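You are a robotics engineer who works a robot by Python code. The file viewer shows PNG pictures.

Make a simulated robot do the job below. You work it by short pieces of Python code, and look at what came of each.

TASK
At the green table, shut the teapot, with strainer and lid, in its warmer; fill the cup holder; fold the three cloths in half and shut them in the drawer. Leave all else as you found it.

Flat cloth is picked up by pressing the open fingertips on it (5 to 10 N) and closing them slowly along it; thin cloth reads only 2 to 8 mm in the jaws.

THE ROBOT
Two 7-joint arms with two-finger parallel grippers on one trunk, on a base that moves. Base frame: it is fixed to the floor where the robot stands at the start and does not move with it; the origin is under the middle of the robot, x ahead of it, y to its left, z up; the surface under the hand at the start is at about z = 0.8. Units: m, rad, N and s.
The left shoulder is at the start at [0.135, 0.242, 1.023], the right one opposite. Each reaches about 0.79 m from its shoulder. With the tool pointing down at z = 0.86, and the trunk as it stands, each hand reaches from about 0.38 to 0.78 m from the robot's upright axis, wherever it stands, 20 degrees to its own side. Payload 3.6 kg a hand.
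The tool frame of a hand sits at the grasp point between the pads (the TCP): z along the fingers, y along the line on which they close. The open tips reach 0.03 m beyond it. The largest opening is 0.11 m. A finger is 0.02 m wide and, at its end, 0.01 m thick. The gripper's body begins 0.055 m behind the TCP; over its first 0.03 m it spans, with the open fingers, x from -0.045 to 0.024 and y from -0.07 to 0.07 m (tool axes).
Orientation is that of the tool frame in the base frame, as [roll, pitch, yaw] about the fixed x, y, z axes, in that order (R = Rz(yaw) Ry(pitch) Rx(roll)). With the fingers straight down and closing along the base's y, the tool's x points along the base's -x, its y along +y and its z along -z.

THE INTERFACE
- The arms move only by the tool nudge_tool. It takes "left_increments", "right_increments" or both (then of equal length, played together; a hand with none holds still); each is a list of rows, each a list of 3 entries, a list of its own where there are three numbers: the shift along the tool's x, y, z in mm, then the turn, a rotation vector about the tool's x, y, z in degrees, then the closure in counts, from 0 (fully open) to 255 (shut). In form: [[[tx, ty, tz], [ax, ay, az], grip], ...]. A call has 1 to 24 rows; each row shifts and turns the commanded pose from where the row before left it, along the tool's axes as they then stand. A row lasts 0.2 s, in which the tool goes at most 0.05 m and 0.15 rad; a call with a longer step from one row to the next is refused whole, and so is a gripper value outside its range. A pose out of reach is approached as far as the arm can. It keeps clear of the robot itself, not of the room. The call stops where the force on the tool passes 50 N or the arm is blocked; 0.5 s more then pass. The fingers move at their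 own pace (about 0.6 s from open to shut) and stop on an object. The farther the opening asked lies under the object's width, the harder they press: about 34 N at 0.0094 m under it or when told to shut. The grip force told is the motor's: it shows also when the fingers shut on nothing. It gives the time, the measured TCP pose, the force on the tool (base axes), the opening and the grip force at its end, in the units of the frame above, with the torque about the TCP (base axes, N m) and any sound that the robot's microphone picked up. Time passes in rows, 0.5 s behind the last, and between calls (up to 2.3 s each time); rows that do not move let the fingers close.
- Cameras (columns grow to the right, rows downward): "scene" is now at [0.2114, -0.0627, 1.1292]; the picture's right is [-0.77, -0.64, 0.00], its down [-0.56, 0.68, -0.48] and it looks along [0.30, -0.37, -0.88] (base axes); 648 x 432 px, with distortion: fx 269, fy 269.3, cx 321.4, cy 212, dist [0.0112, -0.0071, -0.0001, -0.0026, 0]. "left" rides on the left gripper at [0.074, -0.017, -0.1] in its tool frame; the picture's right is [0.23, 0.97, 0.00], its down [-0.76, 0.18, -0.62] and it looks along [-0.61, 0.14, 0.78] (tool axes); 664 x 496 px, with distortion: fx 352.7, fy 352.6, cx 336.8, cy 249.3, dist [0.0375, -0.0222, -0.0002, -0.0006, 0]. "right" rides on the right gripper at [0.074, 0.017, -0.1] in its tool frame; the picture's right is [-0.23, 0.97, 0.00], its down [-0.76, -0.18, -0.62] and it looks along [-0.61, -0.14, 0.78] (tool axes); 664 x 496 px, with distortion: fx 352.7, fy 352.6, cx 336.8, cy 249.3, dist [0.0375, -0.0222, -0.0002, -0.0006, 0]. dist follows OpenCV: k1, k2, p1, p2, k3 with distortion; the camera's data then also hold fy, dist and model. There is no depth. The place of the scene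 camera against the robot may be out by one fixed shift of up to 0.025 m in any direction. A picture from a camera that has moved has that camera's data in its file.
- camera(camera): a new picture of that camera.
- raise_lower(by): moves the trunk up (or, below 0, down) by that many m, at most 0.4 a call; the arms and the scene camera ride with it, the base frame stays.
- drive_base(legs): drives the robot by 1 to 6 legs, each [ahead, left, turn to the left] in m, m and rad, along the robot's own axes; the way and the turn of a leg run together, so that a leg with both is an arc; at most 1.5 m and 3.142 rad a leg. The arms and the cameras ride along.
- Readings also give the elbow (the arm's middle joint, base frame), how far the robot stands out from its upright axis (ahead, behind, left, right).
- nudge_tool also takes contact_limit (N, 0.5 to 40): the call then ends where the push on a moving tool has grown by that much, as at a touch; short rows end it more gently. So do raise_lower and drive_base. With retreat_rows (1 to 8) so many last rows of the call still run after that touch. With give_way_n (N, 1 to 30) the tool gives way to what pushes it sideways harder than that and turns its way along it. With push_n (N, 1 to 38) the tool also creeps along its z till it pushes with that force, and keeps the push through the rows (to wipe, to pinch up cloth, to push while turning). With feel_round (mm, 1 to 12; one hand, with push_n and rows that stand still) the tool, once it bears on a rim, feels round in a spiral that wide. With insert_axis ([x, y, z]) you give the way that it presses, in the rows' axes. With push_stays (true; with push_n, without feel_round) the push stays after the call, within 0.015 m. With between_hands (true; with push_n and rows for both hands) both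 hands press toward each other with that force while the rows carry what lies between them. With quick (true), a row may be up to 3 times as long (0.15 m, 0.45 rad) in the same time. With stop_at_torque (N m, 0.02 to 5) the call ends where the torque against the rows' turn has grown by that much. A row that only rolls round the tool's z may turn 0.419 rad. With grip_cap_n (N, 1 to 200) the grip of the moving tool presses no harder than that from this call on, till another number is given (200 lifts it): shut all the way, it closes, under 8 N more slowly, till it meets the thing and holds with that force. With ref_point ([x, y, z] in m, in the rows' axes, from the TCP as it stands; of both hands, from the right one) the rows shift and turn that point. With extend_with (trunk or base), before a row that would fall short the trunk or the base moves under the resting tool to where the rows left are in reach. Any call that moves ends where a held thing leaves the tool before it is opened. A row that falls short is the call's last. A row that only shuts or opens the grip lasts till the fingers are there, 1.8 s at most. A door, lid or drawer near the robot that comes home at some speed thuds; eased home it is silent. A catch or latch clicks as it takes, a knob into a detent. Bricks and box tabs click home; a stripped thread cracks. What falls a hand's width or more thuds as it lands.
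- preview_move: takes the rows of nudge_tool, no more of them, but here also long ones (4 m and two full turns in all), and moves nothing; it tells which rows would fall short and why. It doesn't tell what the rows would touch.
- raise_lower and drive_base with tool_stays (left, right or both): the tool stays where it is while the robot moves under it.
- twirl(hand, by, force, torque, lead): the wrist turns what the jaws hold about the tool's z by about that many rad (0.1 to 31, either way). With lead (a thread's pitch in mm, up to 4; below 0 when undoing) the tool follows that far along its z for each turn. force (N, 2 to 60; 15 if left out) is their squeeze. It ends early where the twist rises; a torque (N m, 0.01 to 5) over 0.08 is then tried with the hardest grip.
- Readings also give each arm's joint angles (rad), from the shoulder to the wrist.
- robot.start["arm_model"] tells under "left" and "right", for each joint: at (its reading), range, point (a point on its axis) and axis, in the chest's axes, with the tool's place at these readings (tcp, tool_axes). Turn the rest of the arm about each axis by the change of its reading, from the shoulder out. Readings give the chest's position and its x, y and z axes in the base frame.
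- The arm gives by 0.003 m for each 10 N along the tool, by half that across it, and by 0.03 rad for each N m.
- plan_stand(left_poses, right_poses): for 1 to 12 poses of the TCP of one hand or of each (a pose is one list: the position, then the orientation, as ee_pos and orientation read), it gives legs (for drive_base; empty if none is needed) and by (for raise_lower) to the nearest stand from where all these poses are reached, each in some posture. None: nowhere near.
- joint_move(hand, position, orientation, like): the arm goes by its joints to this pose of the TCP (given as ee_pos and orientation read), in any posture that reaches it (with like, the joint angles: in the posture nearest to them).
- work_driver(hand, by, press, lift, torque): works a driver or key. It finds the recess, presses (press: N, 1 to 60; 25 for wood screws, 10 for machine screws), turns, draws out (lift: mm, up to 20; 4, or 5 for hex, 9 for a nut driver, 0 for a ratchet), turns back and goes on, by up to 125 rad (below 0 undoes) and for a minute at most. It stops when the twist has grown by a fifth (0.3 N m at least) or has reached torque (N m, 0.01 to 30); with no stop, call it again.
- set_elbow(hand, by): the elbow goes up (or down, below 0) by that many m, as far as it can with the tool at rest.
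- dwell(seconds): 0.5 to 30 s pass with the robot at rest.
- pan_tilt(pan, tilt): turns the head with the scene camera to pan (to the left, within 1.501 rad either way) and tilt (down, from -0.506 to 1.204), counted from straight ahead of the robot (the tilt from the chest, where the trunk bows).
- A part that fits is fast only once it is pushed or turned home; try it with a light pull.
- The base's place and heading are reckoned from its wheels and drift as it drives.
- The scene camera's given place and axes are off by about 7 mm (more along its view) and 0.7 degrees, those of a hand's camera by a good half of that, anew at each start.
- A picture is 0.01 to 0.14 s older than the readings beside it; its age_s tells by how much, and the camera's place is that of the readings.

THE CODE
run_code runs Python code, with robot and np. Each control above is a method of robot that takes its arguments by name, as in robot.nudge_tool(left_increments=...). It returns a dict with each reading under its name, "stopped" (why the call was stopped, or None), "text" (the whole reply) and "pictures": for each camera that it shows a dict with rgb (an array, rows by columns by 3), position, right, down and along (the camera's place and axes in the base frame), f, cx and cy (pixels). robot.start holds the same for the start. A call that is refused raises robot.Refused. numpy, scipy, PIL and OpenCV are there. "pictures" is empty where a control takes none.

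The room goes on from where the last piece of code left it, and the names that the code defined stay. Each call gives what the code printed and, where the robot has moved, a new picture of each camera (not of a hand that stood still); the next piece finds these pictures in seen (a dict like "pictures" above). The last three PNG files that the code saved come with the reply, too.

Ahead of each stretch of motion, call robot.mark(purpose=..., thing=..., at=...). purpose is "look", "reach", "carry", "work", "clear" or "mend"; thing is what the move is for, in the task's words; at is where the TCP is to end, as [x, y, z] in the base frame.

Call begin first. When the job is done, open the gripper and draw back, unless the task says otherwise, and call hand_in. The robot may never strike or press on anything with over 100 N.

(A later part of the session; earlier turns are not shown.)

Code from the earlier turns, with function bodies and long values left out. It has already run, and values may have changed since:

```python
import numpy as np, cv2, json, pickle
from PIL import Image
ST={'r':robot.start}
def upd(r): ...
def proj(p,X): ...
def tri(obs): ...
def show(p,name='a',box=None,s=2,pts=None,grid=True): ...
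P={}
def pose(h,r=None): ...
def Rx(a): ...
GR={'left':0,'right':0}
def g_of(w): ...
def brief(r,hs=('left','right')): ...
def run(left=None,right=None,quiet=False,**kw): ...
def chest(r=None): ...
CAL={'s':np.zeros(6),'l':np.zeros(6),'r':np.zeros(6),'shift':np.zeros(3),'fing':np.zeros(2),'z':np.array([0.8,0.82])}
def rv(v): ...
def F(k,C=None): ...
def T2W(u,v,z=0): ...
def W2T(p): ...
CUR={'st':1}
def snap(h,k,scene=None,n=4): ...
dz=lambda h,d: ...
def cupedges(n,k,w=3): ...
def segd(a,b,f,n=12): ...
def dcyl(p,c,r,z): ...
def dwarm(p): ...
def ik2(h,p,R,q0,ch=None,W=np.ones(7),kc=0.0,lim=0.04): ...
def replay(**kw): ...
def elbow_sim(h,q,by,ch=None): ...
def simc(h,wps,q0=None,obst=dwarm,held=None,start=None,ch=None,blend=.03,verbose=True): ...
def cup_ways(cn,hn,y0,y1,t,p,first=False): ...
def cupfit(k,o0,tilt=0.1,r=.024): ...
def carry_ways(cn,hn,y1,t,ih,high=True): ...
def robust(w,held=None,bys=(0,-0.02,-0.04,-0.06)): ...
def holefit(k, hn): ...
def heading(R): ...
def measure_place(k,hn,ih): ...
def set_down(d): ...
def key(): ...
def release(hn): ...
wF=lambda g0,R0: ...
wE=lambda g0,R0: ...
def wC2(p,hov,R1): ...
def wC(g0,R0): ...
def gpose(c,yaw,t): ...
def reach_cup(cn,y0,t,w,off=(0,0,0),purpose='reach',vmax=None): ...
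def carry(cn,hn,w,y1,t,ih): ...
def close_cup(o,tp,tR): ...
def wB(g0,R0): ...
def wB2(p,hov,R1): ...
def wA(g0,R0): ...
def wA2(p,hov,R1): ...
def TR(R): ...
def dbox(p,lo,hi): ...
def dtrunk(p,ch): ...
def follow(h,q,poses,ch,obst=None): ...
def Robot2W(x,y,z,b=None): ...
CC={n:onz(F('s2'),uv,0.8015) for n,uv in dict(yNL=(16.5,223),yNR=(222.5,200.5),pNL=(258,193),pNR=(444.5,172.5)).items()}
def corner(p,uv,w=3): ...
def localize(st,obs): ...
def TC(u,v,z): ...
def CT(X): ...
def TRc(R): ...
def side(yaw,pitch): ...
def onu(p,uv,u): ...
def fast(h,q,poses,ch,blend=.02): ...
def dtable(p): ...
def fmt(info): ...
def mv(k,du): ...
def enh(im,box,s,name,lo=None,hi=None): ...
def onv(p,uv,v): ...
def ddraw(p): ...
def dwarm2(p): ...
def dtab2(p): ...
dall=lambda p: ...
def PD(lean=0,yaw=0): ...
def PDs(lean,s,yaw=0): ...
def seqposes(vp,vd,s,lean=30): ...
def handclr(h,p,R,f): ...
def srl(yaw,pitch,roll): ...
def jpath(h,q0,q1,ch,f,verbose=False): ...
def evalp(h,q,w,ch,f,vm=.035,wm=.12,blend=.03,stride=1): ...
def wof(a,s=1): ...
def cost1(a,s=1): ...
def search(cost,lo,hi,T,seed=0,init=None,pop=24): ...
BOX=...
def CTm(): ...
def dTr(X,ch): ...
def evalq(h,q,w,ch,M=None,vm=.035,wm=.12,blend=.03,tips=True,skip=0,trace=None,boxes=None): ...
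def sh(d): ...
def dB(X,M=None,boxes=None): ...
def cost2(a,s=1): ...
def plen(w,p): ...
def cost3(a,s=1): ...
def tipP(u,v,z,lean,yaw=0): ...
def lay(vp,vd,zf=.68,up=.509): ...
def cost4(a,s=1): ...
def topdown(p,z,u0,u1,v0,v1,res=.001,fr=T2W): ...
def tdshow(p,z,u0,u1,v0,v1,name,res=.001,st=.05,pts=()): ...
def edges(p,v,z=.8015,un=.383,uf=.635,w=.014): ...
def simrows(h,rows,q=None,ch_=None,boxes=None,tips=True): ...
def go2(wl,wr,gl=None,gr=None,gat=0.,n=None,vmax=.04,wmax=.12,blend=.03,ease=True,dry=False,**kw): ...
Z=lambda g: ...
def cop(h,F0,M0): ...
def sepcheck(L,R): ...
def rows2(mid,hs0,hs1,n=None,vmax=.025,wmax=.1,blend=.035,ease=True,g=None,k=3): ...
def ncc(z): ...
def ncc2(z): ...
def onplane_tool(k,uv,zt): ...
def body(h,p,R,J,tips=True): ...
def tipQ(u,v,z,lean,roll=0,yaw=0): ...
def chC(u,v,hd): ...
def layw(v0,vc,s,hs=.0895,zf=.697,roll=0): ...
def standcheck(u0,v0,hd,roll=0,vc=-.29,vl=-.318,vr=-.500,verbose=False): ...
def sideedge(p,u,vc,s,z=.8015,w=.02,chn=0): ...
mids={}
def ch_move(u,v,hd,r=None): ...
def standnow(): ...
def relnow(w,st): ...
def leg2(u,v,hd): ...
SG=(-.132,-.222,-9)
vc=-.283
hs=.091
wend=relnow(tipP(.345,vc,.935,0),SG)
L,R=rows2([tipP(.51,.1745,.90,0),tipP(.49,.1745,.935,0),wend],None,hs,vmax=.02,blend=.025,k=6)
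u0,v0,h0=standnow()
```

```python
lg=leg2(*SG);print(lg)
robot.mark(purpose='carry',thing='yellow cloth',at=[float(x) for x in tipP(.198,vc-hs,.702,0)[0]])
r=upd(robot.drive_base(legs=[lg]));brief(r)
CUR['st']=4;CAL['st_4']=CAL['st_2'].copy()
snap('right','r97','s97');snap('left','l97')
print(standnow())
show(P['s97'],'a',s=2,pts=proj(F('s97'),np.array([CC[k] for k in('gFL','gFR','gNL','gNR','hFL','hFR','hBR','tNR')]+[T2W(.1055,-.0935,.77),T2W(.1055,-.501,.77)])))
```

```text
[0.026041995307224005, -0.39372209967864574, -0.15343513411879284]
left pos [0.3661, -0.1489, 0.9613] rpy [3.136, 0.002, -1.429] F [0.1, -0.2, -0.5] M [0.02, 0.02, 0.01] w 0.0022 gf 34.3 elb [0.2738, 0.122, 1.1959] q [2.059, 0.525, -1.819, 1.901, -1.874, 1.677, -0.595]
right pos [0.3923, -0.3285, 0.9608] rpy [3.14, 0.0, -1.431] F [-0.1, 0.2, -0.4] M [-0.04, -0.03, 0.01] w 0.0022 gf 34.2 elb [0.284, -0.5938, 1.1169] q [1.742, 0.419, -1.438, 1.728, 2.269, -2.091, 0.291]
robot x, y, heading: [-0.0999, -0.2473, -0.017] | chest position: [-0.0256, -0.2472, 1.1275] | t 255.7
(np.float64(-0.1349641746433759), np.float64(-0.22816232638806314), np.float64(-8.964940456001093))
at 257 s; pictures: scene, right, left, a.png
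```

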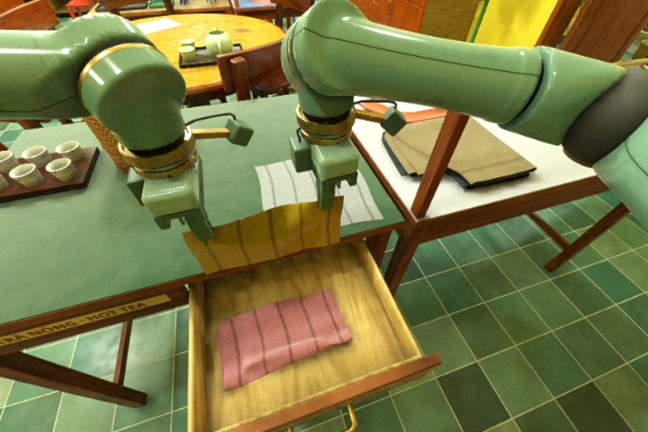

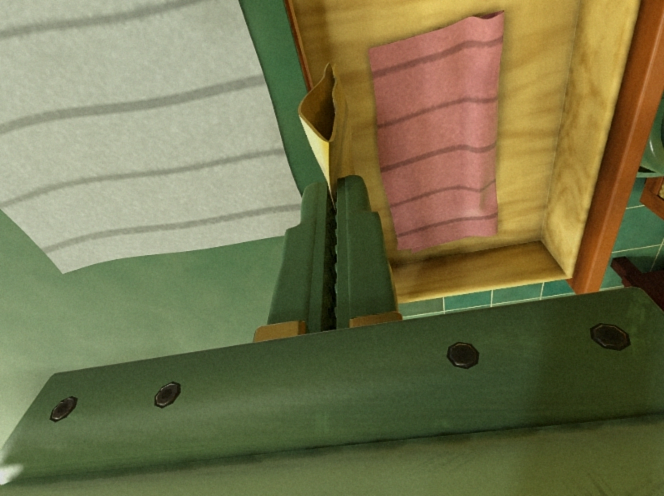

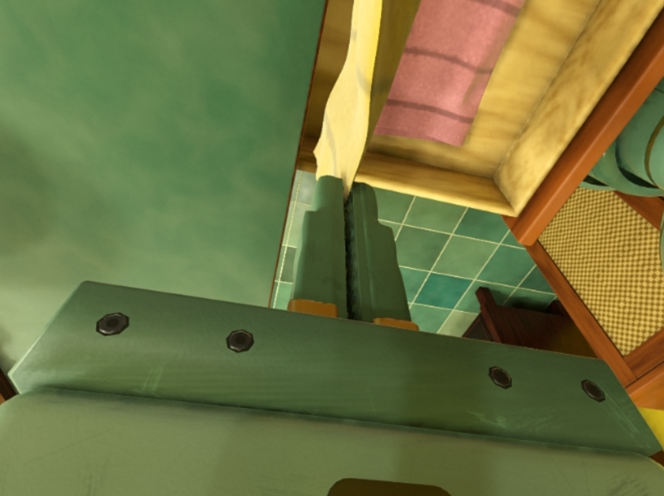

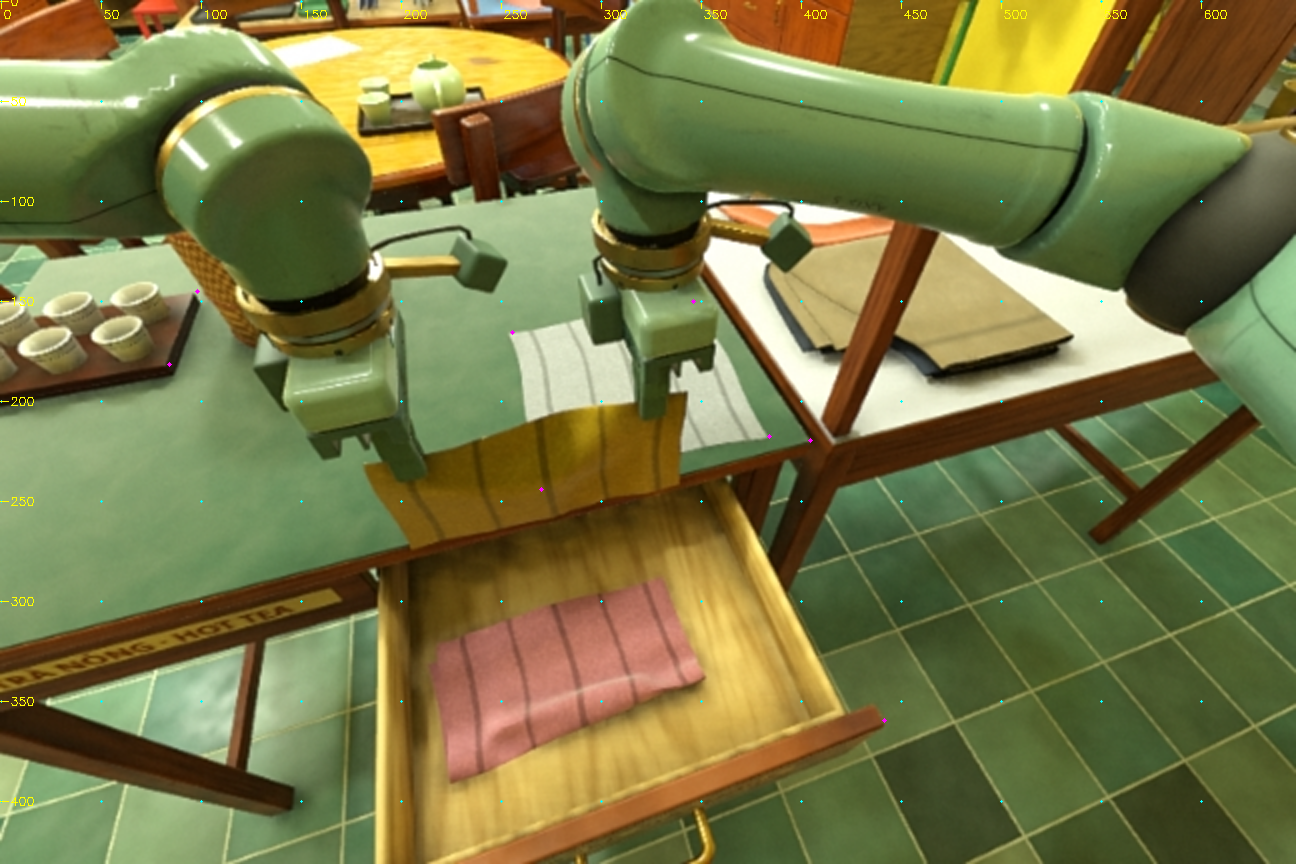

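```python
vc=-.272;hs=.0915
def laymid(vc,dz=0,du=0): return [tipP(.328+du,vc,.83+dz,0),tipP(.324+du,vc,.795+dz,0),tipP(.283+du,vc,.77+dz,0),tipP(.238+du,vc,.735+dz,0),tipP(.203+du,vc,.708+dz,0)]
mid=laymid(vc)
L,R=rows2(mid,None,hs,vmax=.014,blend=.008,k=8)
ok=True
for h,rows in(('left',L),('right',R)):
    s=simrows(h,rows,tips=False);print(h,len(rows),'err %.4f m %.2f'%(max(x[1] for x in s),min(x[3] for x in s)),min(x[2] for x in s),s[-1][0].round(2));ok&=max(x[1] for x in s)<.002 and min(x[2] for x in s)>.015
print(sepcheck(L,R))
robot.mark(purpose='carry',thing='yellow cloth',at=[float(x) for x in tipP(.203,vc-hs,.708,0)[0]])
if ok and len(L)<=24:
    r=run(left=L,right=R)
    snap('right','r98','s98');snap('left','l98')
    show(P['r98'],'b',box=(80,70,440,300),s=3);show(P['l98'],'c',box=(40,0,480,260),s=2.7)
```

```text
left 23 err 0.0002 m 0.35 0.030930401171275688 [ 1.56  0.46 -2.1   2.16 -2.51  1.41  0.04]
right 23 err 0.0002 m 0.47 0.03164019193477275 [ 1.18  0.51 -1.63  2.05  1.53 -1.83  0.42]
[0.1817 0.1819 0.1821 0.1823 0.1825 0.1827 0.1829 0.183  0.183  0.183  0.183  0.183  0.183  0.183  0.183  0.183  0.183  0.183  0.183  0.183  0.183
 0.183  0.183 ]
left pos [0.2264, -0.1512, 0.738] rpy [-3.14, 0.0, -1.426] F [0.2, -0.3, -0.2] M [0.05, 0.01, 0.0] w 0.0022 gf 34.2 elb [0.2781, 0.1079, 1.0451] q [1.552, 0.468, -2.08, 2.161, -2.524, 1.429, 0.031]
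right pos [0.2532, -0.333, 0.7385] rpy [3.14, -0.004, -1.433] F [-0.6, 0.3, 0.0] M [-0.03, -0.11, 0.01] w 0.0022 gf 34.7 elb [0.2251, -0.6179, 0.9639] q [1.192, 0.506, -1.634, 2.044, 1.531, -1.826, 0.424]
left joints allow a turn about the tool's z of: [3.491, -3.316] | right joints allow a turn about the tool's z of: [2.443, -3.316] | robot x, y, heading: [-0.0999, -0.247, -0.017] | chest position: [-0.0259, -0.2466, 1.1283] | t 262.6
at 263 s; pictures: scene, right, left, b.png, c.png
```

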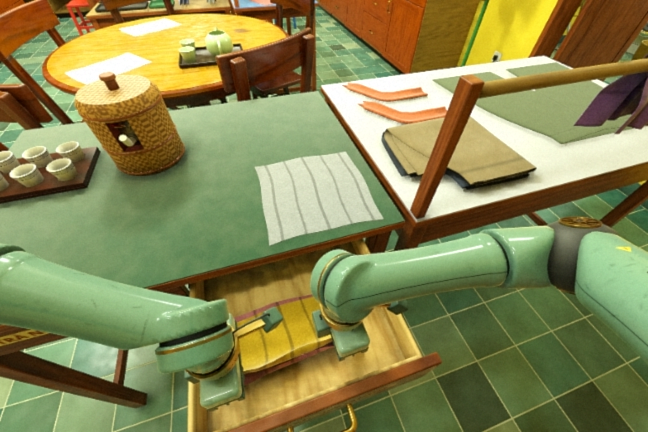

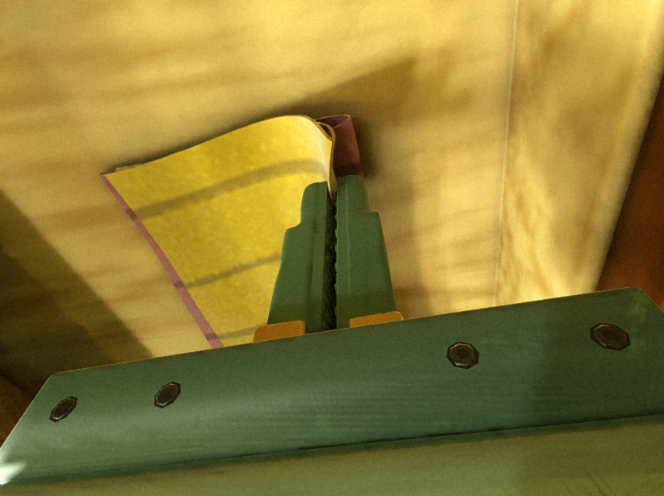

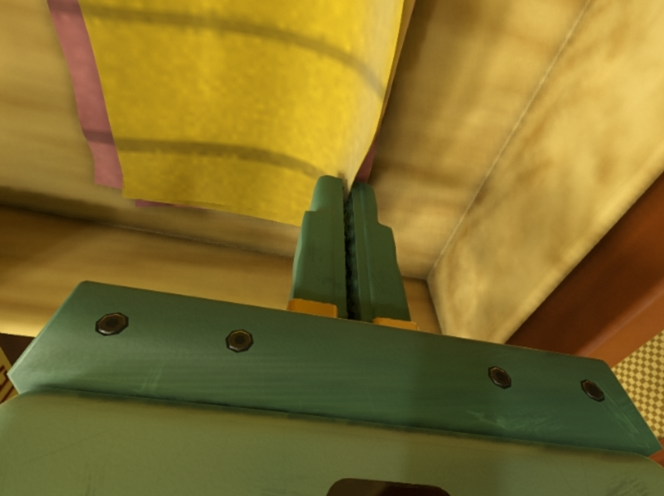

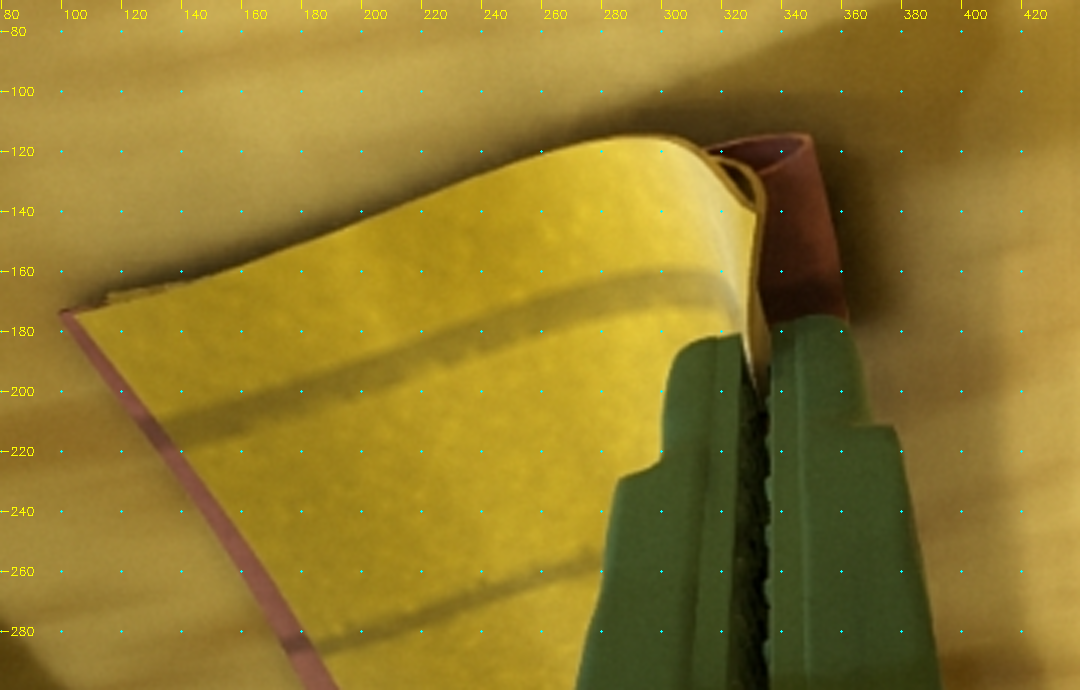

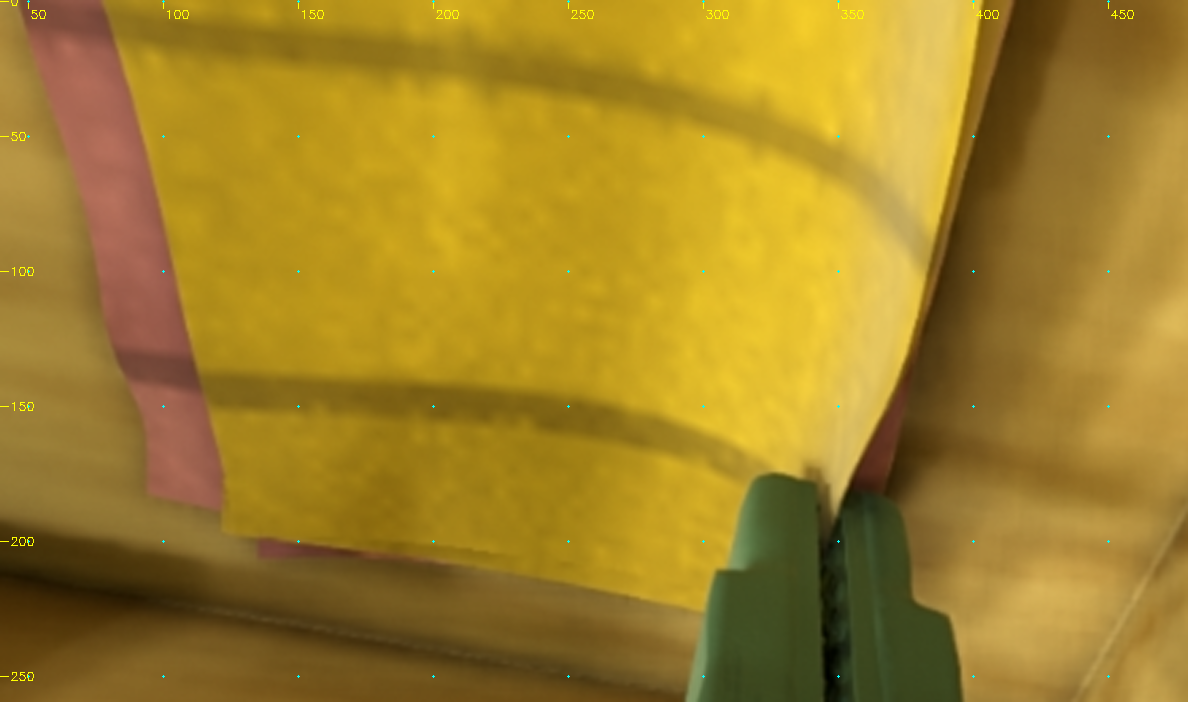

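```python
def boxpts(b): return np.array([T2W(u,v,z) for u in b[:,0] for v in b[:,1] for z in b[:,2]])
pb_=np.array([(.357,-.625,.80),(.385,-.596,1.10)])
ims=[]
for k,box in(('s82',(490,60,648,250)),('s98',(390,60,548,250))):
    show(P[k],'t',box=box,s=4,pts=proj(F(k),boxpts(pb_)));ims.append(np.array(Image.open('t.png')))
Image.fromarray(np.hstack(ims)).save('a.png')
M=CTm();ch=chest();print(standnow())
for roll in(-6,-10,-14):
  for h,vp,vd in(('left',-.318,vc+hs),('right',-.502,vc-hs)):
    q=np.array(ST['r'][h+'_joint angles'])
    w=[tipP(.183,vd,.712,0),tipP(.18,vd,.76,0),tipQ(.27,vd-.02,.85,0,roll*.3),tipQ(.45,vd*.3+vp*.7,.865,0,roll),tipQ(.508,vp,.845,0,roll),tipQ(.508,vp,.804,0,roll)]
    d=evalq(h,q,w,ch,M,tips=False,boxes=BOX[9:11],blend=.02);print(roll,h,sh(d))
```

```text
(np.float64(-0.13517951662124078), np.float64(-0.22754125002998046), np.float64(-8.953483161560248))
-6 left ok=1.0 n=15.0 m=0.208 L=0.304 tot=2.219 obst=0.227 who=(14, 15, 0) trunk=0.113 q=[ 1.65 -0.15 -1.82  0.45 -1.79  1.53 -1.29] err=0.0 elb=[ 0.28 -0.12  1.08]
-6 right ok=1.0 n=15.0 m=0.308 L=0.251 tot=2.097 obst=0.035 who=(12, 7, 0) trunk=0.142 q=[ 1.54  0.07 -1.3   0.49  1.7  -1.82 -0.74] err=0.0 elb=[ 0.22 -0.52  1.06]
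-10 left ok=1.0 n=15.0 m=0.208 L=0.261 tot=2.084 obst=0.235 who=(14, 15, 0) trunk=0.113 q=[ 1.65 -0.06 -1.77  0.59 -1.78  1.46 -1.22] err=0.0 elb=[ 0.29 -0.1   1.08]
-10 right ok=1.0 n=15.0 m=0.308 L=0.251 tot=2.115 obst=0.042 who=(12, 7, 0) trunk=0.142 q=[ 1.55  0.04 -1.33  0.48  1.67 -1.83 -0.71] err=0.0 elb=[ 0.23 -0.51  1.06]
-14 left ok=1.0 n=15.0 m=0.208 L=0.241 tot=1.995 obst=0.244 who=(14, 15, 0) trunk=0.113 q=[ 1.64  0.01 -1.73  0.68 -1.76  1.4  -1.19] err=0.0 elb=[ 0.3  -0.08  1.08]
-14 right ok=1.0 n=15.0 m=0.308 L=0.254 tot=2.147 obst=0.051 who=(11, 7, 0) trunk=0.141 q=[ 1.55  0.   -1.37  0.45  1.64 -1.84 -0.69] err=0.0 elb=[ 0.23 -0.5   1.06]
at 263 s; pictures: t.png, a.png
```

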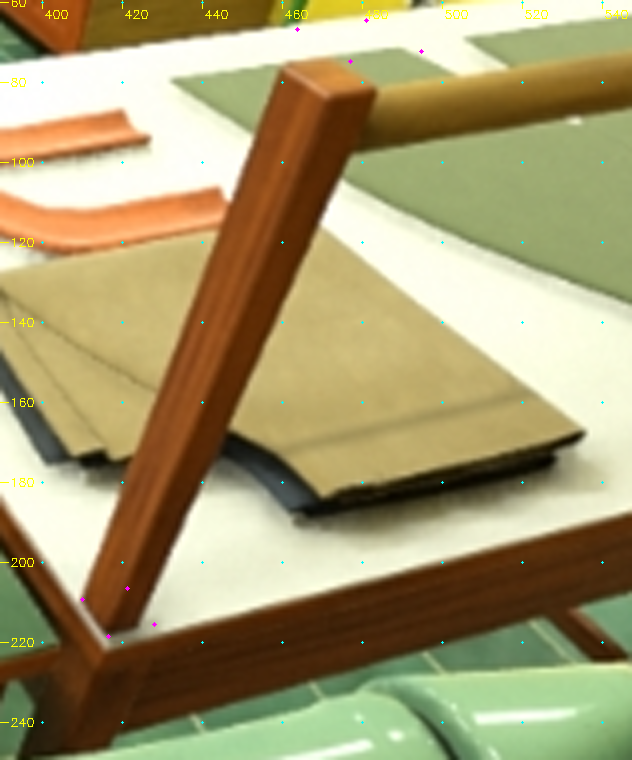

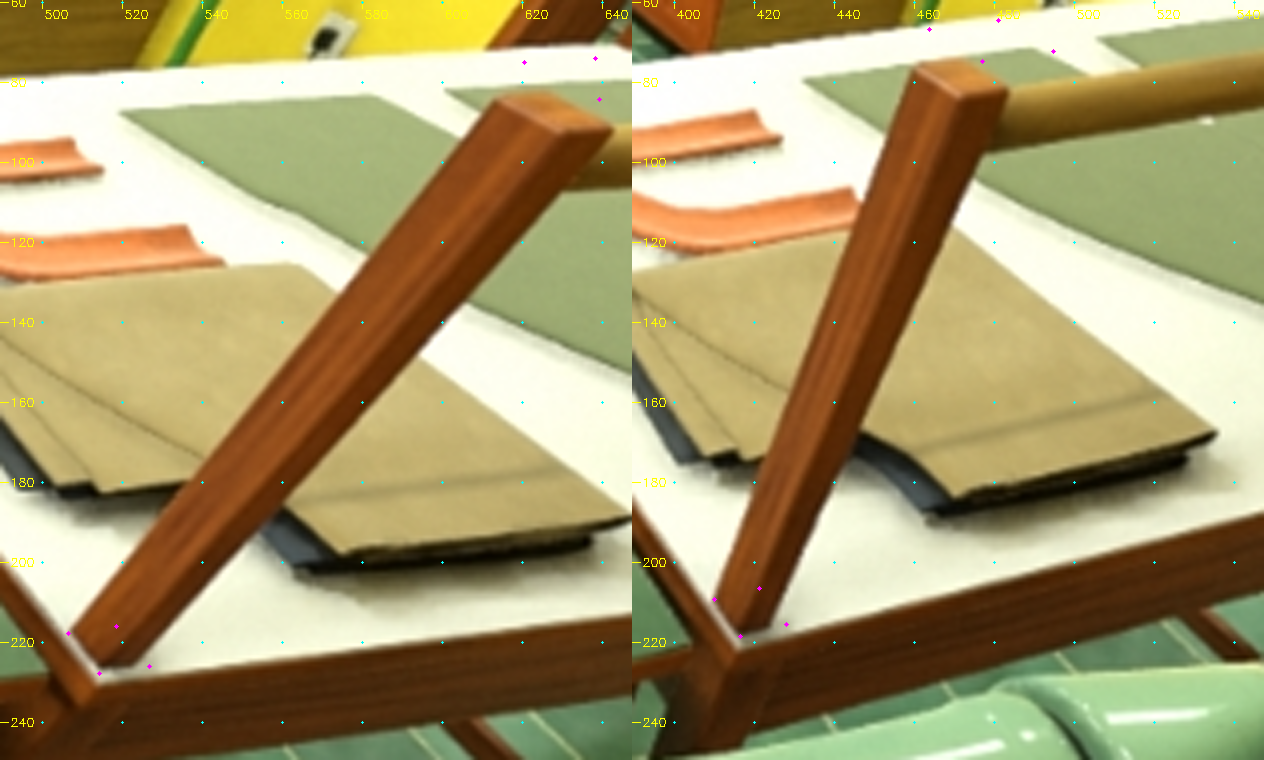

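```python
robot.mark(purpose='clear',thing='yellow cloth',at=[float(x) for x in tipP(.178,vc-hs,.76,0)[0]])
L,R=rows2([tipP(.186,vc,.708,0),tipP(.176,vc,.716,0)],None,hs,n=4,ease=False,g=[g_of(.012),g_of(.022),g_of(.032),g_of(.042)])
print([min(x[2] for x in simrows(h,rows,tips=False)) for h,rows in(('left',L),('right',R))])
r=run(left=L,right=R)
snap('right','r99','s99');snap('left','l99')
show(P['r99'],'b',box=(30,70,440,300),s=2.7)
```

```text
[np.float64(0.027037491338350143), np.float64(0.026691622355735016)]
left pos [0.2007, -0.1545, 0.7463] rpy [3.138, 0.0, -1.434] F [0.3, -0.1, -0.2] M [0.03, 0.02, 0.0] w 0.0421 gf 0.1 elb [0.2801, 0.1029, 1.043] q [1.546, 0.449, -2.089, 2.239, -2.571, 1.478, 0.098]
right pos [0.2256, -0.3373, 0.7452] rpy [3.141, 0.002, -1.431] F [-0.4, 0.2, -0.5] M [-0.04, -0.06, -0.01] w 0.0421 gf 0.0 elb [0.2209, -0.6259, 0.964] q [1.187, 0.532, -1.665, 2.149, 1.517, -1.854, 0.515]
left joints allow a turn about the tool's z of: [3.665, -3.316] | right joints allow a turn about the tool's z of: [2.443, -3.491] | robot x, y, heading: [-0.0999, -0.247, -0.017] | chest position: [-0.0258, -0.2465, 1.1282] | t 264.0
at 264 s; pictures: scene, right, left, b.png
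```

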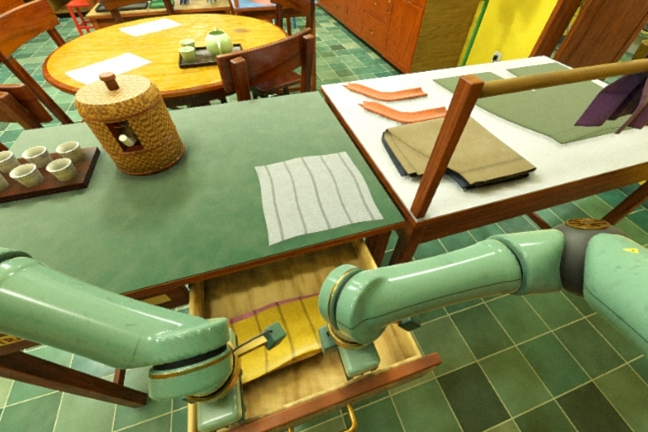

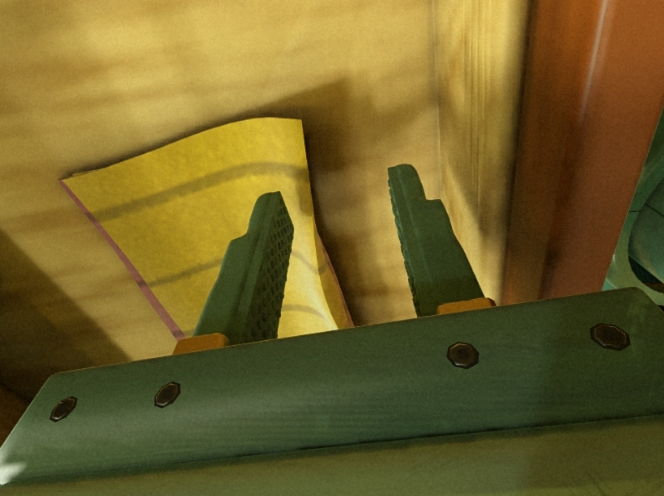

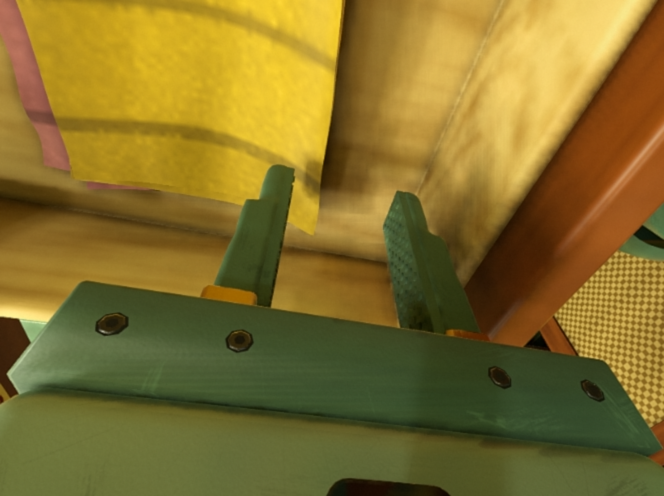

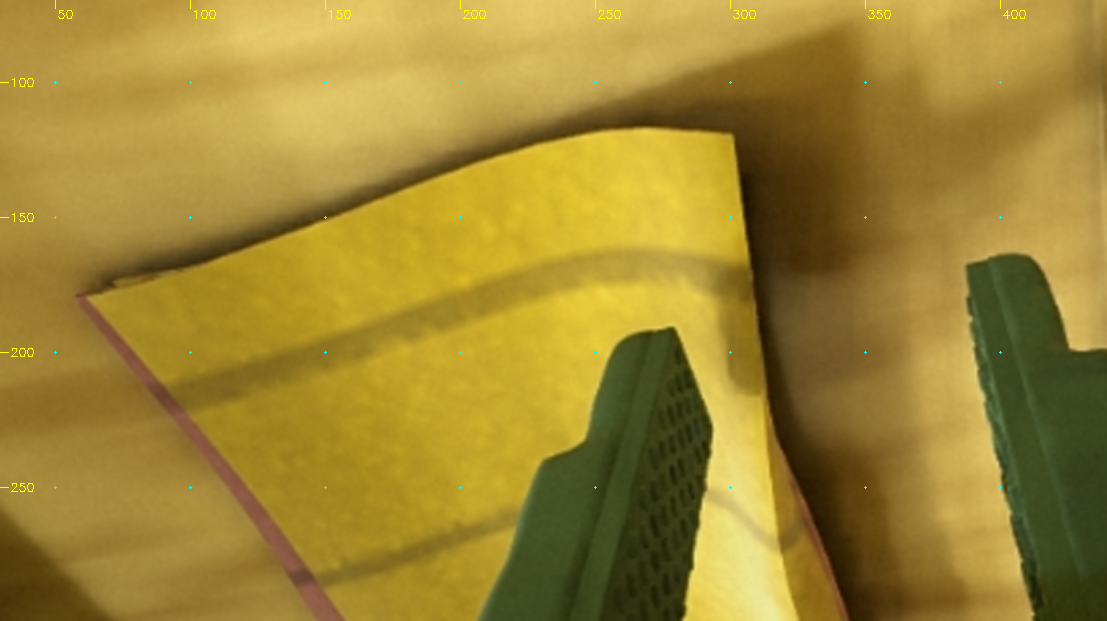

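```python
RO=-6
def wgrey(vd,vp,up): return [tipP(.178,vd,.765,0),tipQ(.27,vd-.02,.85,0,RO*.3),tipQ(.45,vd*.35+vp*.65,.862,0,RO),tipQ(up,vp,.843,0,RO)]
wl=wgrey(vc+hs,-.317,.509);wr=wgrey(vc-hs,-.504,.507)
L,R=go2(wl,wr,vmax=.028,blend=.025,dry=True);ok=True
for h,rows in(('left',L),('right',R)):
    s=simrows(h,rows,tips=True);print(h,len(rows),'err %.4f m %.2f'%(max(x[1] for x in s),min(x[3] for x in s)),np.round([x[2] for x in s],3),s[-1][0].round(2));ok&=max(x[1] for x in s)<.002 and min(x[2] for x in s[1:])>.02
pv=robot.preview_move(left_increments=L,right_increments=R)['text'];print(pv)
robot.mark(purpose='reach',thing='grey cloth',at=[float(x) for x in wr[-1][0]])
if ok and 'every row' in pv:
    k=len(L)-6
    r=run(left=L[:k],right=R[:k]);s=simrows('right',R[k:],tips=False);print(np.round([x[2] for x in s],3))
    if min(x[2] for x in s)>.025 and not r.get('stopped'):
        r=run(left=L[k:],right=R[k:])
    snap('right','r100','s100');snap('left','l100')
```

```text
left 18 err 0.0002 m 0.19 [0.006 0.007 0.025 0.046 0.073 0.083 0.072 0.062 0.054 0.055 0.057 0.058 0.06  0.06  0.056 0.05  0.045 0.043] [ 1.73 -0.09 -1.81  0.57 -1.79  1.59 -1.25]
right 18 err 0.0002 m 0.29 [0.004 0.006 0.023 0.045 0.072 0.084 0.073 0.062 0.054 0.055 0.056 0.054 0.047 0.042 0.038 0.035 0.036 0.038] [ 1.59  0.13 -1.29  0.62  1.79 -1.95 -0.63]
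every row is in reach
at 264 s; pictures: scene
```

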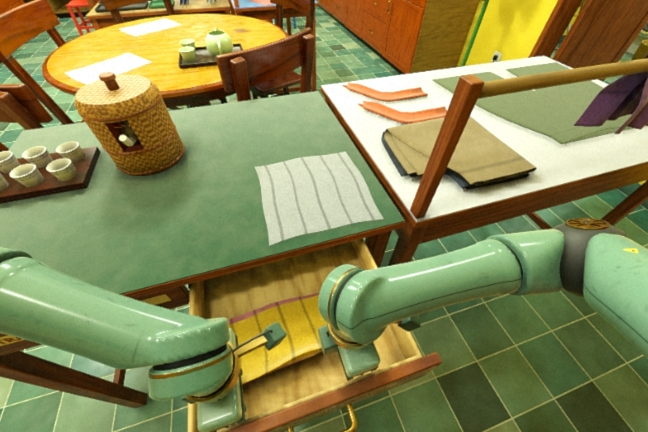

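```python
k=len(L)-6
r=run(left=L[:k],right=R[:k]);s=simrows('right',R[k:],tips=False);print(np.round([x[2] for x in s],3))
if min(x[2] for x in s)>.025 and not r.get('stopped'):
    r=run(left=L[k:],right=R[k:])
snap('right','r100','s100');snap('left','l100')
for k,v,h in(('r100',-.504,'right'),('l100',-.317,'left')):
    e=edges(F(k),v);mids[h]=np.mean(e);print(k,np.round(e,4),'mid %.4f len %.4f'%(np.mean(e),e[1]-e[0]),CT(pose(h)[0]+.03*pose(h)[1][:,2]).round(4))
tp=lambda h:CT(pose(h)[0]+.03*pose(h)[1][:,2])
a=tdshow(F('r100'),.8015,.35,.67,-.59,-.37,None,.0005,pts=[tp('right')[:2]]);b=tdshow(F('l100'),.8015,.35,.67,-.43,-.21,None,.0005,pts=[tp('left')[:2]])
Image.fromarray(np.hstack([b,a])).save('a.png')
tdshow(F('s100'),.69,.12,.38,-.50,-.10,'b',.0005)
```

```text
left pos [0.424, -0.1899, 0.8886] rpy [3.136, -0.082, -1.433] F [-0.4, -0.3, -0.4] M [0.04, -0.06, 0.01] w 0.0421 gf 0.0 elb [0.2979, 0.0812, 1.1351] q [1.838, 0.387, -1.796, 1.604, -1.946, 1.532, -0.667]
right pos [0.4489, -0.3713, 0.8893] rpy [3.14, -0.082, -1.428] F [-0.5, 0.3, -0.3] M [-0.05, -0.07, 0.0] w 0.0421 gf 0.1 elb [0.28, -0.5921, 1.068] q [1.574, 0.414, -1.417, 1.506, 2.042, -2.093, 0.051]
left joints allow a turn about the tool's z of: [2.269, -4.014] | right joints allow a turn about the tool's z of: [3.491, -3.316] | robot x, y, heading: [-0.0999, -0.2469, -0.017] | chest position: [-0.0256, -0.2467, 1.1278] | t 266.8
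[0.047 0.042 0.038 0.035 0.036 0.038]
left pos [0.5486, -0.2414, 0.8729] rpy [3.138, -0.106, -1.433] F [0.1, -0.2, 0.0] M [0.03, 0.01, 0.0] w 0.0421 gf 0.1 elb [0.303, -0.068, 1.1029] q [1.73, -0.094, -1.796, 0.562, -1.805, 1.599, -1.258]
right pos [0.572, -0.4257, 0.8738] rpy [-3.136, -0.103, -1.427] F [-0.2, 0.2, -0.4] M [-0.04, -0.05, 0.01] w 0.0421 gf 0.0 elb [0.2979, -0.5099, 1.0719] q [1.587, 0.143, -1.286, 0.649, 1.789, -1.951, -0.616]
left joints allow a turn about the tool's z of: [1.745, -4.189] | right joints allow a turn about the tool's z of: [3.665, -2.269] | robot x, y, heading: [-0.0999, -0.2469, -0.017] | chest position: [-0.0256, -0.2465, 1.1278] | t 268.5
r100 [0.382  0.6285] mid 0.5053 len 0.2465 [ 0.5066 -0.5033  0.844 ]
l100 [0.3827 0.629 ] mid 0.5059 len 0.2463 [ 0.5089 -0.3176  0.8431]
at 268 s; pictures: scene, right, left, a.png, b.png
```

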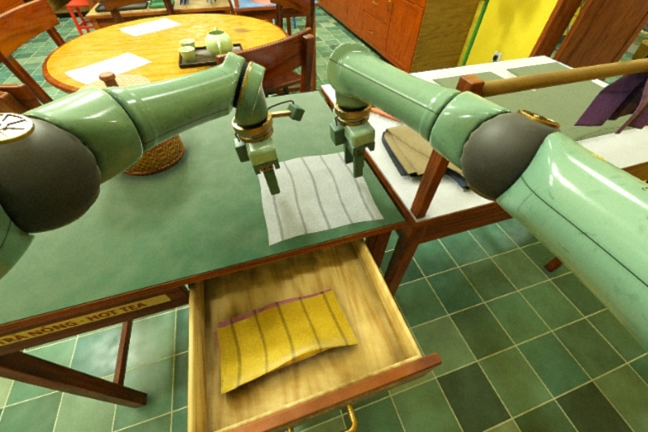

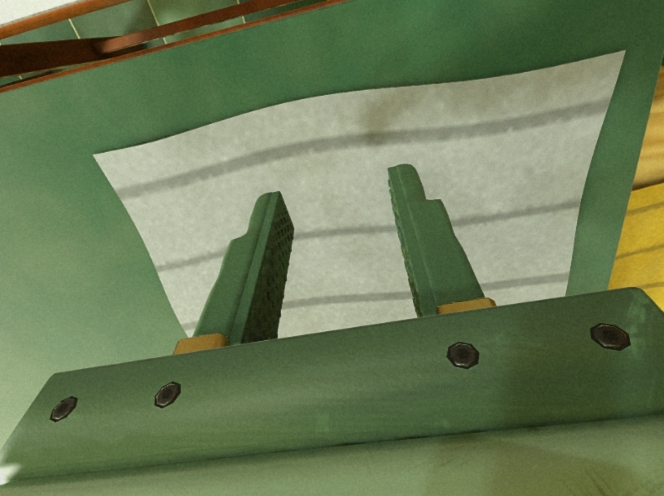

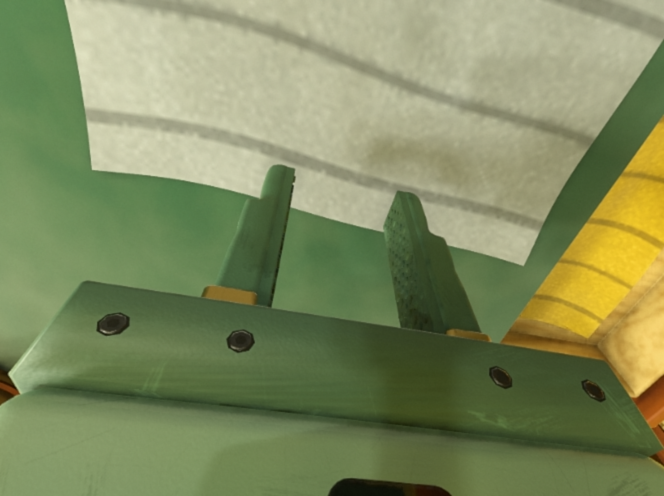

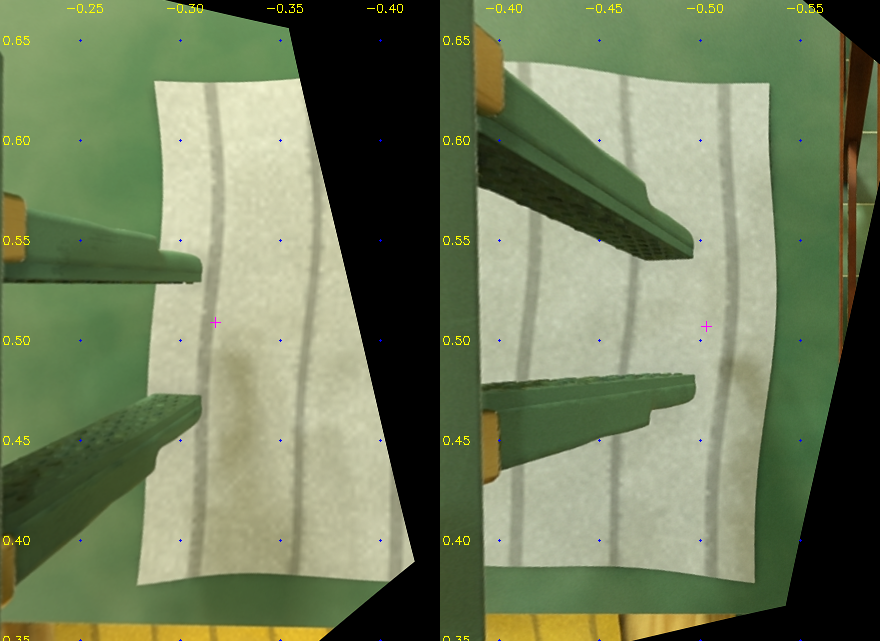

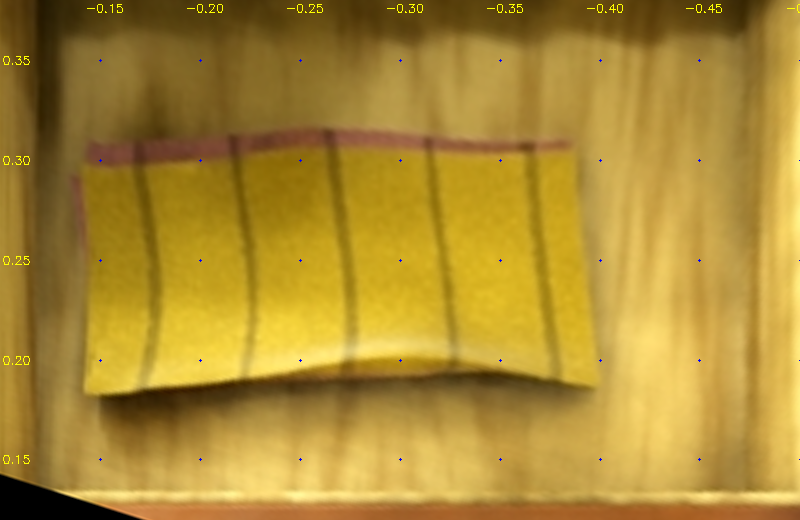

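```python
wl=tipQ(.5065,-.3175,.807,0,RO);wr=tipQ(.5052,-.5045,.807,0,RO)
robot.mark(purpose='reach',thing='grey cloth',at=[float(x) for x in wr[0]])
r=go2([(wl[0],wl[1]@Rx(-.25))],[(wr[0],wr[1]@Rx(-.1))],n=5,quiet=True)
F0={h:np.array(r[h+'_contact_force']) for h in('left','right')};M0={h:np.array(r[h+'_moment']) for h in('left','right')};print(F0,M0)
robot.mark(purpose='work',thing='grey cloth',at=[float(x) for x in wr[0]-[0,0,.004]])
r=run(left=[Z(GR['left'])]*6,right=[Z(GR['right'])]*6,push_n=8)
print([cop(h,F0[h],M0[h]) for h in F0],tp('left'),tp('right'))
```

```text
{'left': array([ 0.6, -0.3, -0.2]), 'right': array([0. , 0.4, 0. ])} {'left': array([0.03, 0.06, 0.  ]), 'right': array([-0.07, -0.01,  0.  ])}
left pos [0.5462, -0.2415, 0.8342] rpy [3.141, -0.105, -1.433] F [3.6, 0.1, 7.3] M [0.05, 0.08, -0.02] w 0.0419 gf 0.0 elb [0.2981, -0.0789, 1.079] q [1.651, -0.133, -1.801, 0.478, -1.808, 1.536, -1.276]
right pos [0.5716, -0.4277, 0.8322] rpy [3.141, -0.107, -1.433] F [-3.0, -0.5, 8.8] M [0.04, -0.06, 0.0] w 0.0421 gf 0.0 elb [0.295, -0.4941, 1.055] q [1.532, 0.091, -1.29, 0.525, 1.702, -1.831, -0.726]
left joints allow a turn about the tool's z of: [1.745, -4.189] | right joints allow a turn about the tool's z of: [3.665, -2.269] | robot x, y, heading: [-0.0999, -0.247, -0.017] | chest position: [-0.0267, -0.2465, 1.1276] | t 271.4
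[(array([-0.0144,  0.0031]), array([ 3. , -0. ,  7.5])), (array([0.0179, 0.0132]), array([-3.1, -0.5,  8.8]))] [ 0.5066 -0.3173  0.8044] [ 0.5057 -0.5053  0.8024]
at 271 s; pictures: scene, right, left
```

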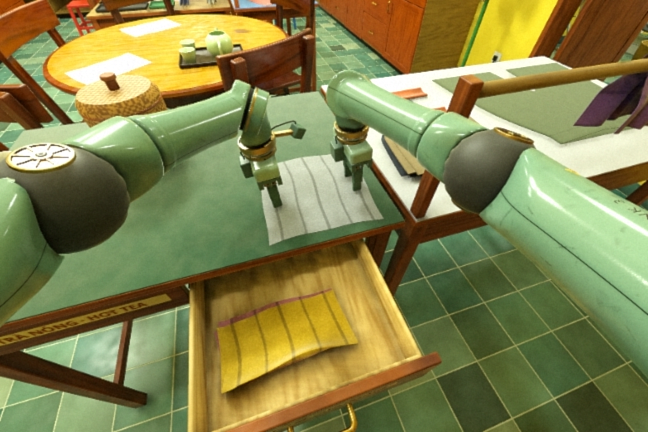

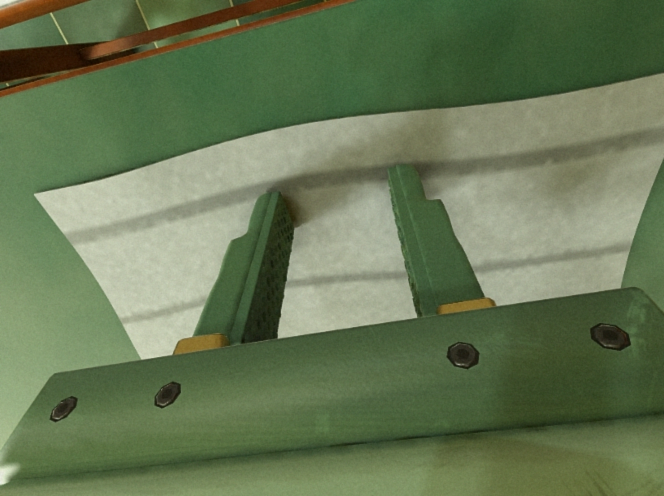

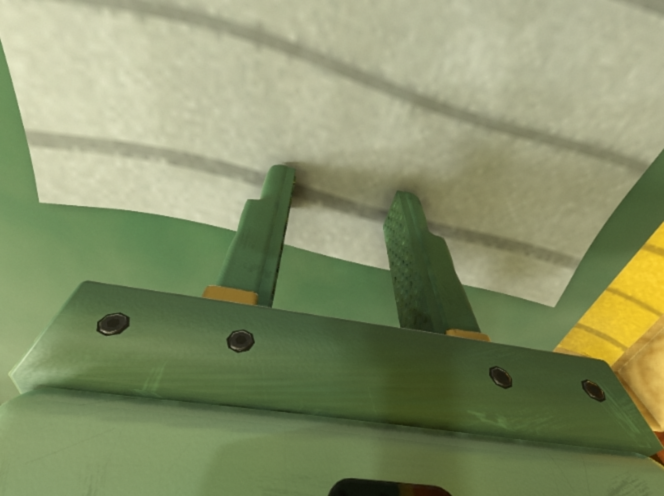

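```python
gs=np.linspace(GR['left'],255,12)[1:].round().astype(int)
L=[[[0,0,0],[-.1,0,0],GR['left']]]*2+[[[0,0,0],[.005 if i<4 else 0,0,0],int(g)] for i,g in enumerate(gs)]+[Z(255)]
R=[[[0,0,0],[.125,0,0],GR['right']]]*2+[[[0,0,0],[.005 if i<4 else 0,0,0],int(g)] for i,g in enumerate(gs)]+[Z(255)]
r=run(left=L,right=R,push_n=8)
snap('right','r101','s101');snap('left','l101')
a=tdshow(F('r101'),.803,.35,.67,-.59,-.37,None,.0005,pts=[tp('right')[:2]]);b=tdshow(F('l101'),.803,.35,.67,-.43,-.21,None,.0005,pts=[tp('left')[:2]])
Image.fromarray(np.hstack([b,a])).save('a.png')
```

```text
left pos [0.5457, -0.2429, 0.8338] rpy [-3.141, -0.1, -1.431] F [0.2, 0.3, 8.0] M [0.07, 0.03, 0.0] w 0.0024 gf 18.5 elb [0.2971, -0.084, 1.0778] q [1.649, -0.147, -1.806, 0.456, -1.81, 1.543, -1.283]
right pos [0.5705, -0.4274, 0.8322] rpy [-3.134, -0.106, -1.433] F [-1.5, 0.8, 8.4] M [0.07, -0.05, -0.01] w 0.0024 gf 17.4 elb [0.294, -0.4991, 1.053] q [1.524, 0.106, -1.286, 0.564, 1.695, -1.834, -0.705]
left joints allow a turn about the tool's z of: [1.745, -4.189] | right joints allow a turn about the tool's z of: [3.665, -2.269] | robot x, y, heading: [-0.0999, -0.247, -0.017] | chest position: [-0.027, -0.2463, 1.1277] | t 280.1
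at 280 s; pictures: scene, right, left, a.png
```

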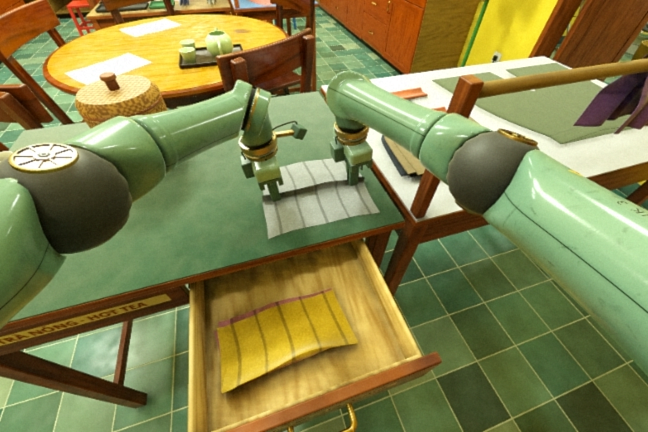

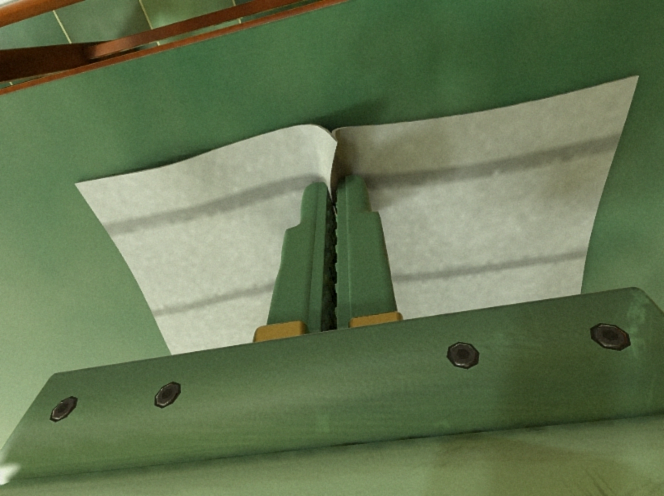

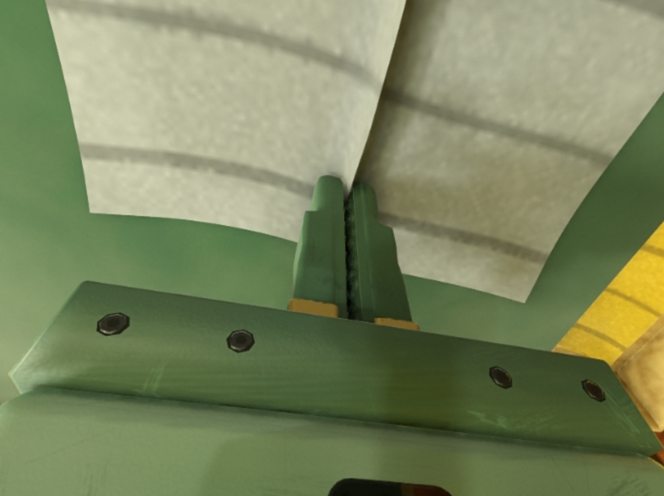

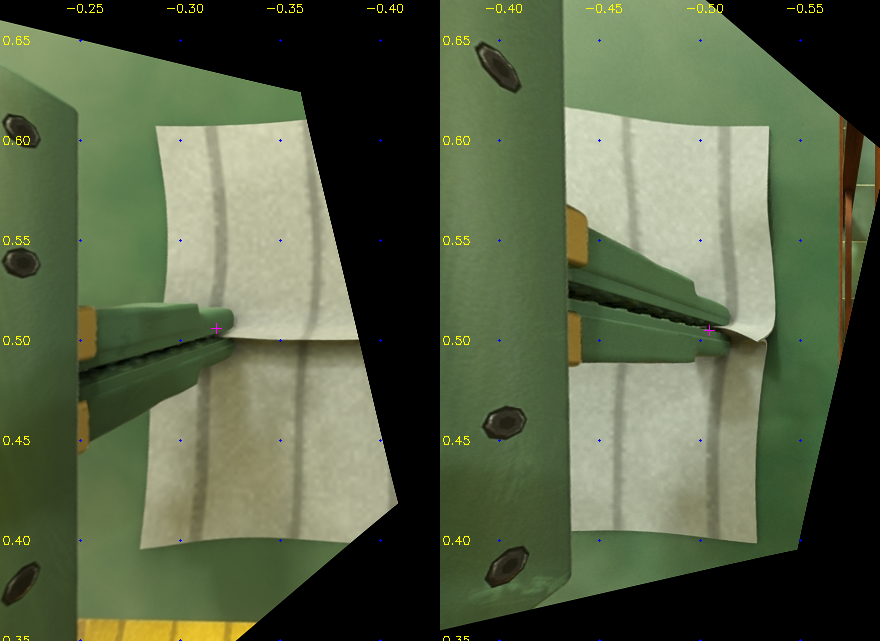

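```python
tl,tr_=tp('left'),tp('right');vm=(tl[1]+tr_[1])/2;h0=(tl[1]-tr_[1])/2;print(vm,h0)
hs=.0922;vc=-.272
def wc(s): return [tipQ(.505,vm+s*(h0-.001),.90,0,RO),tipQ(.50,vm+.02+s*hs,.937,0,RO),tipQ(.44,-.30+s*hs,.937,0,RO*.4),tipP(.345,vc+s*hs,.93,0),tipP(.33,vc+s*hs,.84,0)]
L,R=go2(wc(1),wc(-1),vmax=.024,blend=.025,dry=True);ok=True
for h,rows in(('left',L),('right',R)):
    s=simrows(h,rows,tips=False);print(h,len(rows),'err %.4f m %.2f'%(max(x[1] for x in s),min(x[3] for x in s)),np.round([x[2] for x in s],3),s[-1][0].round(2));ok&=max(x[1] for x in s)<.002 and min(x[2] for x in s)>.025
print(sepcheck(L,R))
pv=robot.preview_move(left_increments=L,right_increments=R)['text'];print(pv,ok)
# height of the stack's front edge
for a,b in (((303,119),None),):
    pass
show(P['s101'],'a',box=(200,270,380,410),s=6);show(P['l101'],'b',box=(540,150,664,400),s=4)
```

```text
-0.41164822258309197 0.09316739921400255
left 21 err 0.0001 m 0.27 [0.093 0.109 0.132 0.155 0.177 0.19  0.185 0.18  0.177 0.178 0.181 0.192 0.21  0.218 0.217 0.209 0.193 0.171 0.148 0.132 0.126] [ 1.86  0.57 -1.88  1.96 -2.06  1.55 -0.49]
right 21 err 0.0001 m 0.52 [0.043 0.041 0.038 0.036 0.036 0.038 0.042 0.045 0.049 0.054 0.06  0.064 0.066 0.069 0.074 0.078 0.081 0.084 0.088 0.09  0.092] [ 1.45  0.38 -1.37  1.74  2.   -2.09  0.29]
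[0.1862 0.1859 0.1854 0.1849 0.1848 0.1849 0.1851 0.1852 0.1852 0.1851 0.1849 0.1847 0.1846 0.1845 0.1845 0.1845 0.1844 0.1844 0.1844 0.1844 0.1844]
every row is in reach True
at 280 s; pictures: scene, a.png, b.png
```

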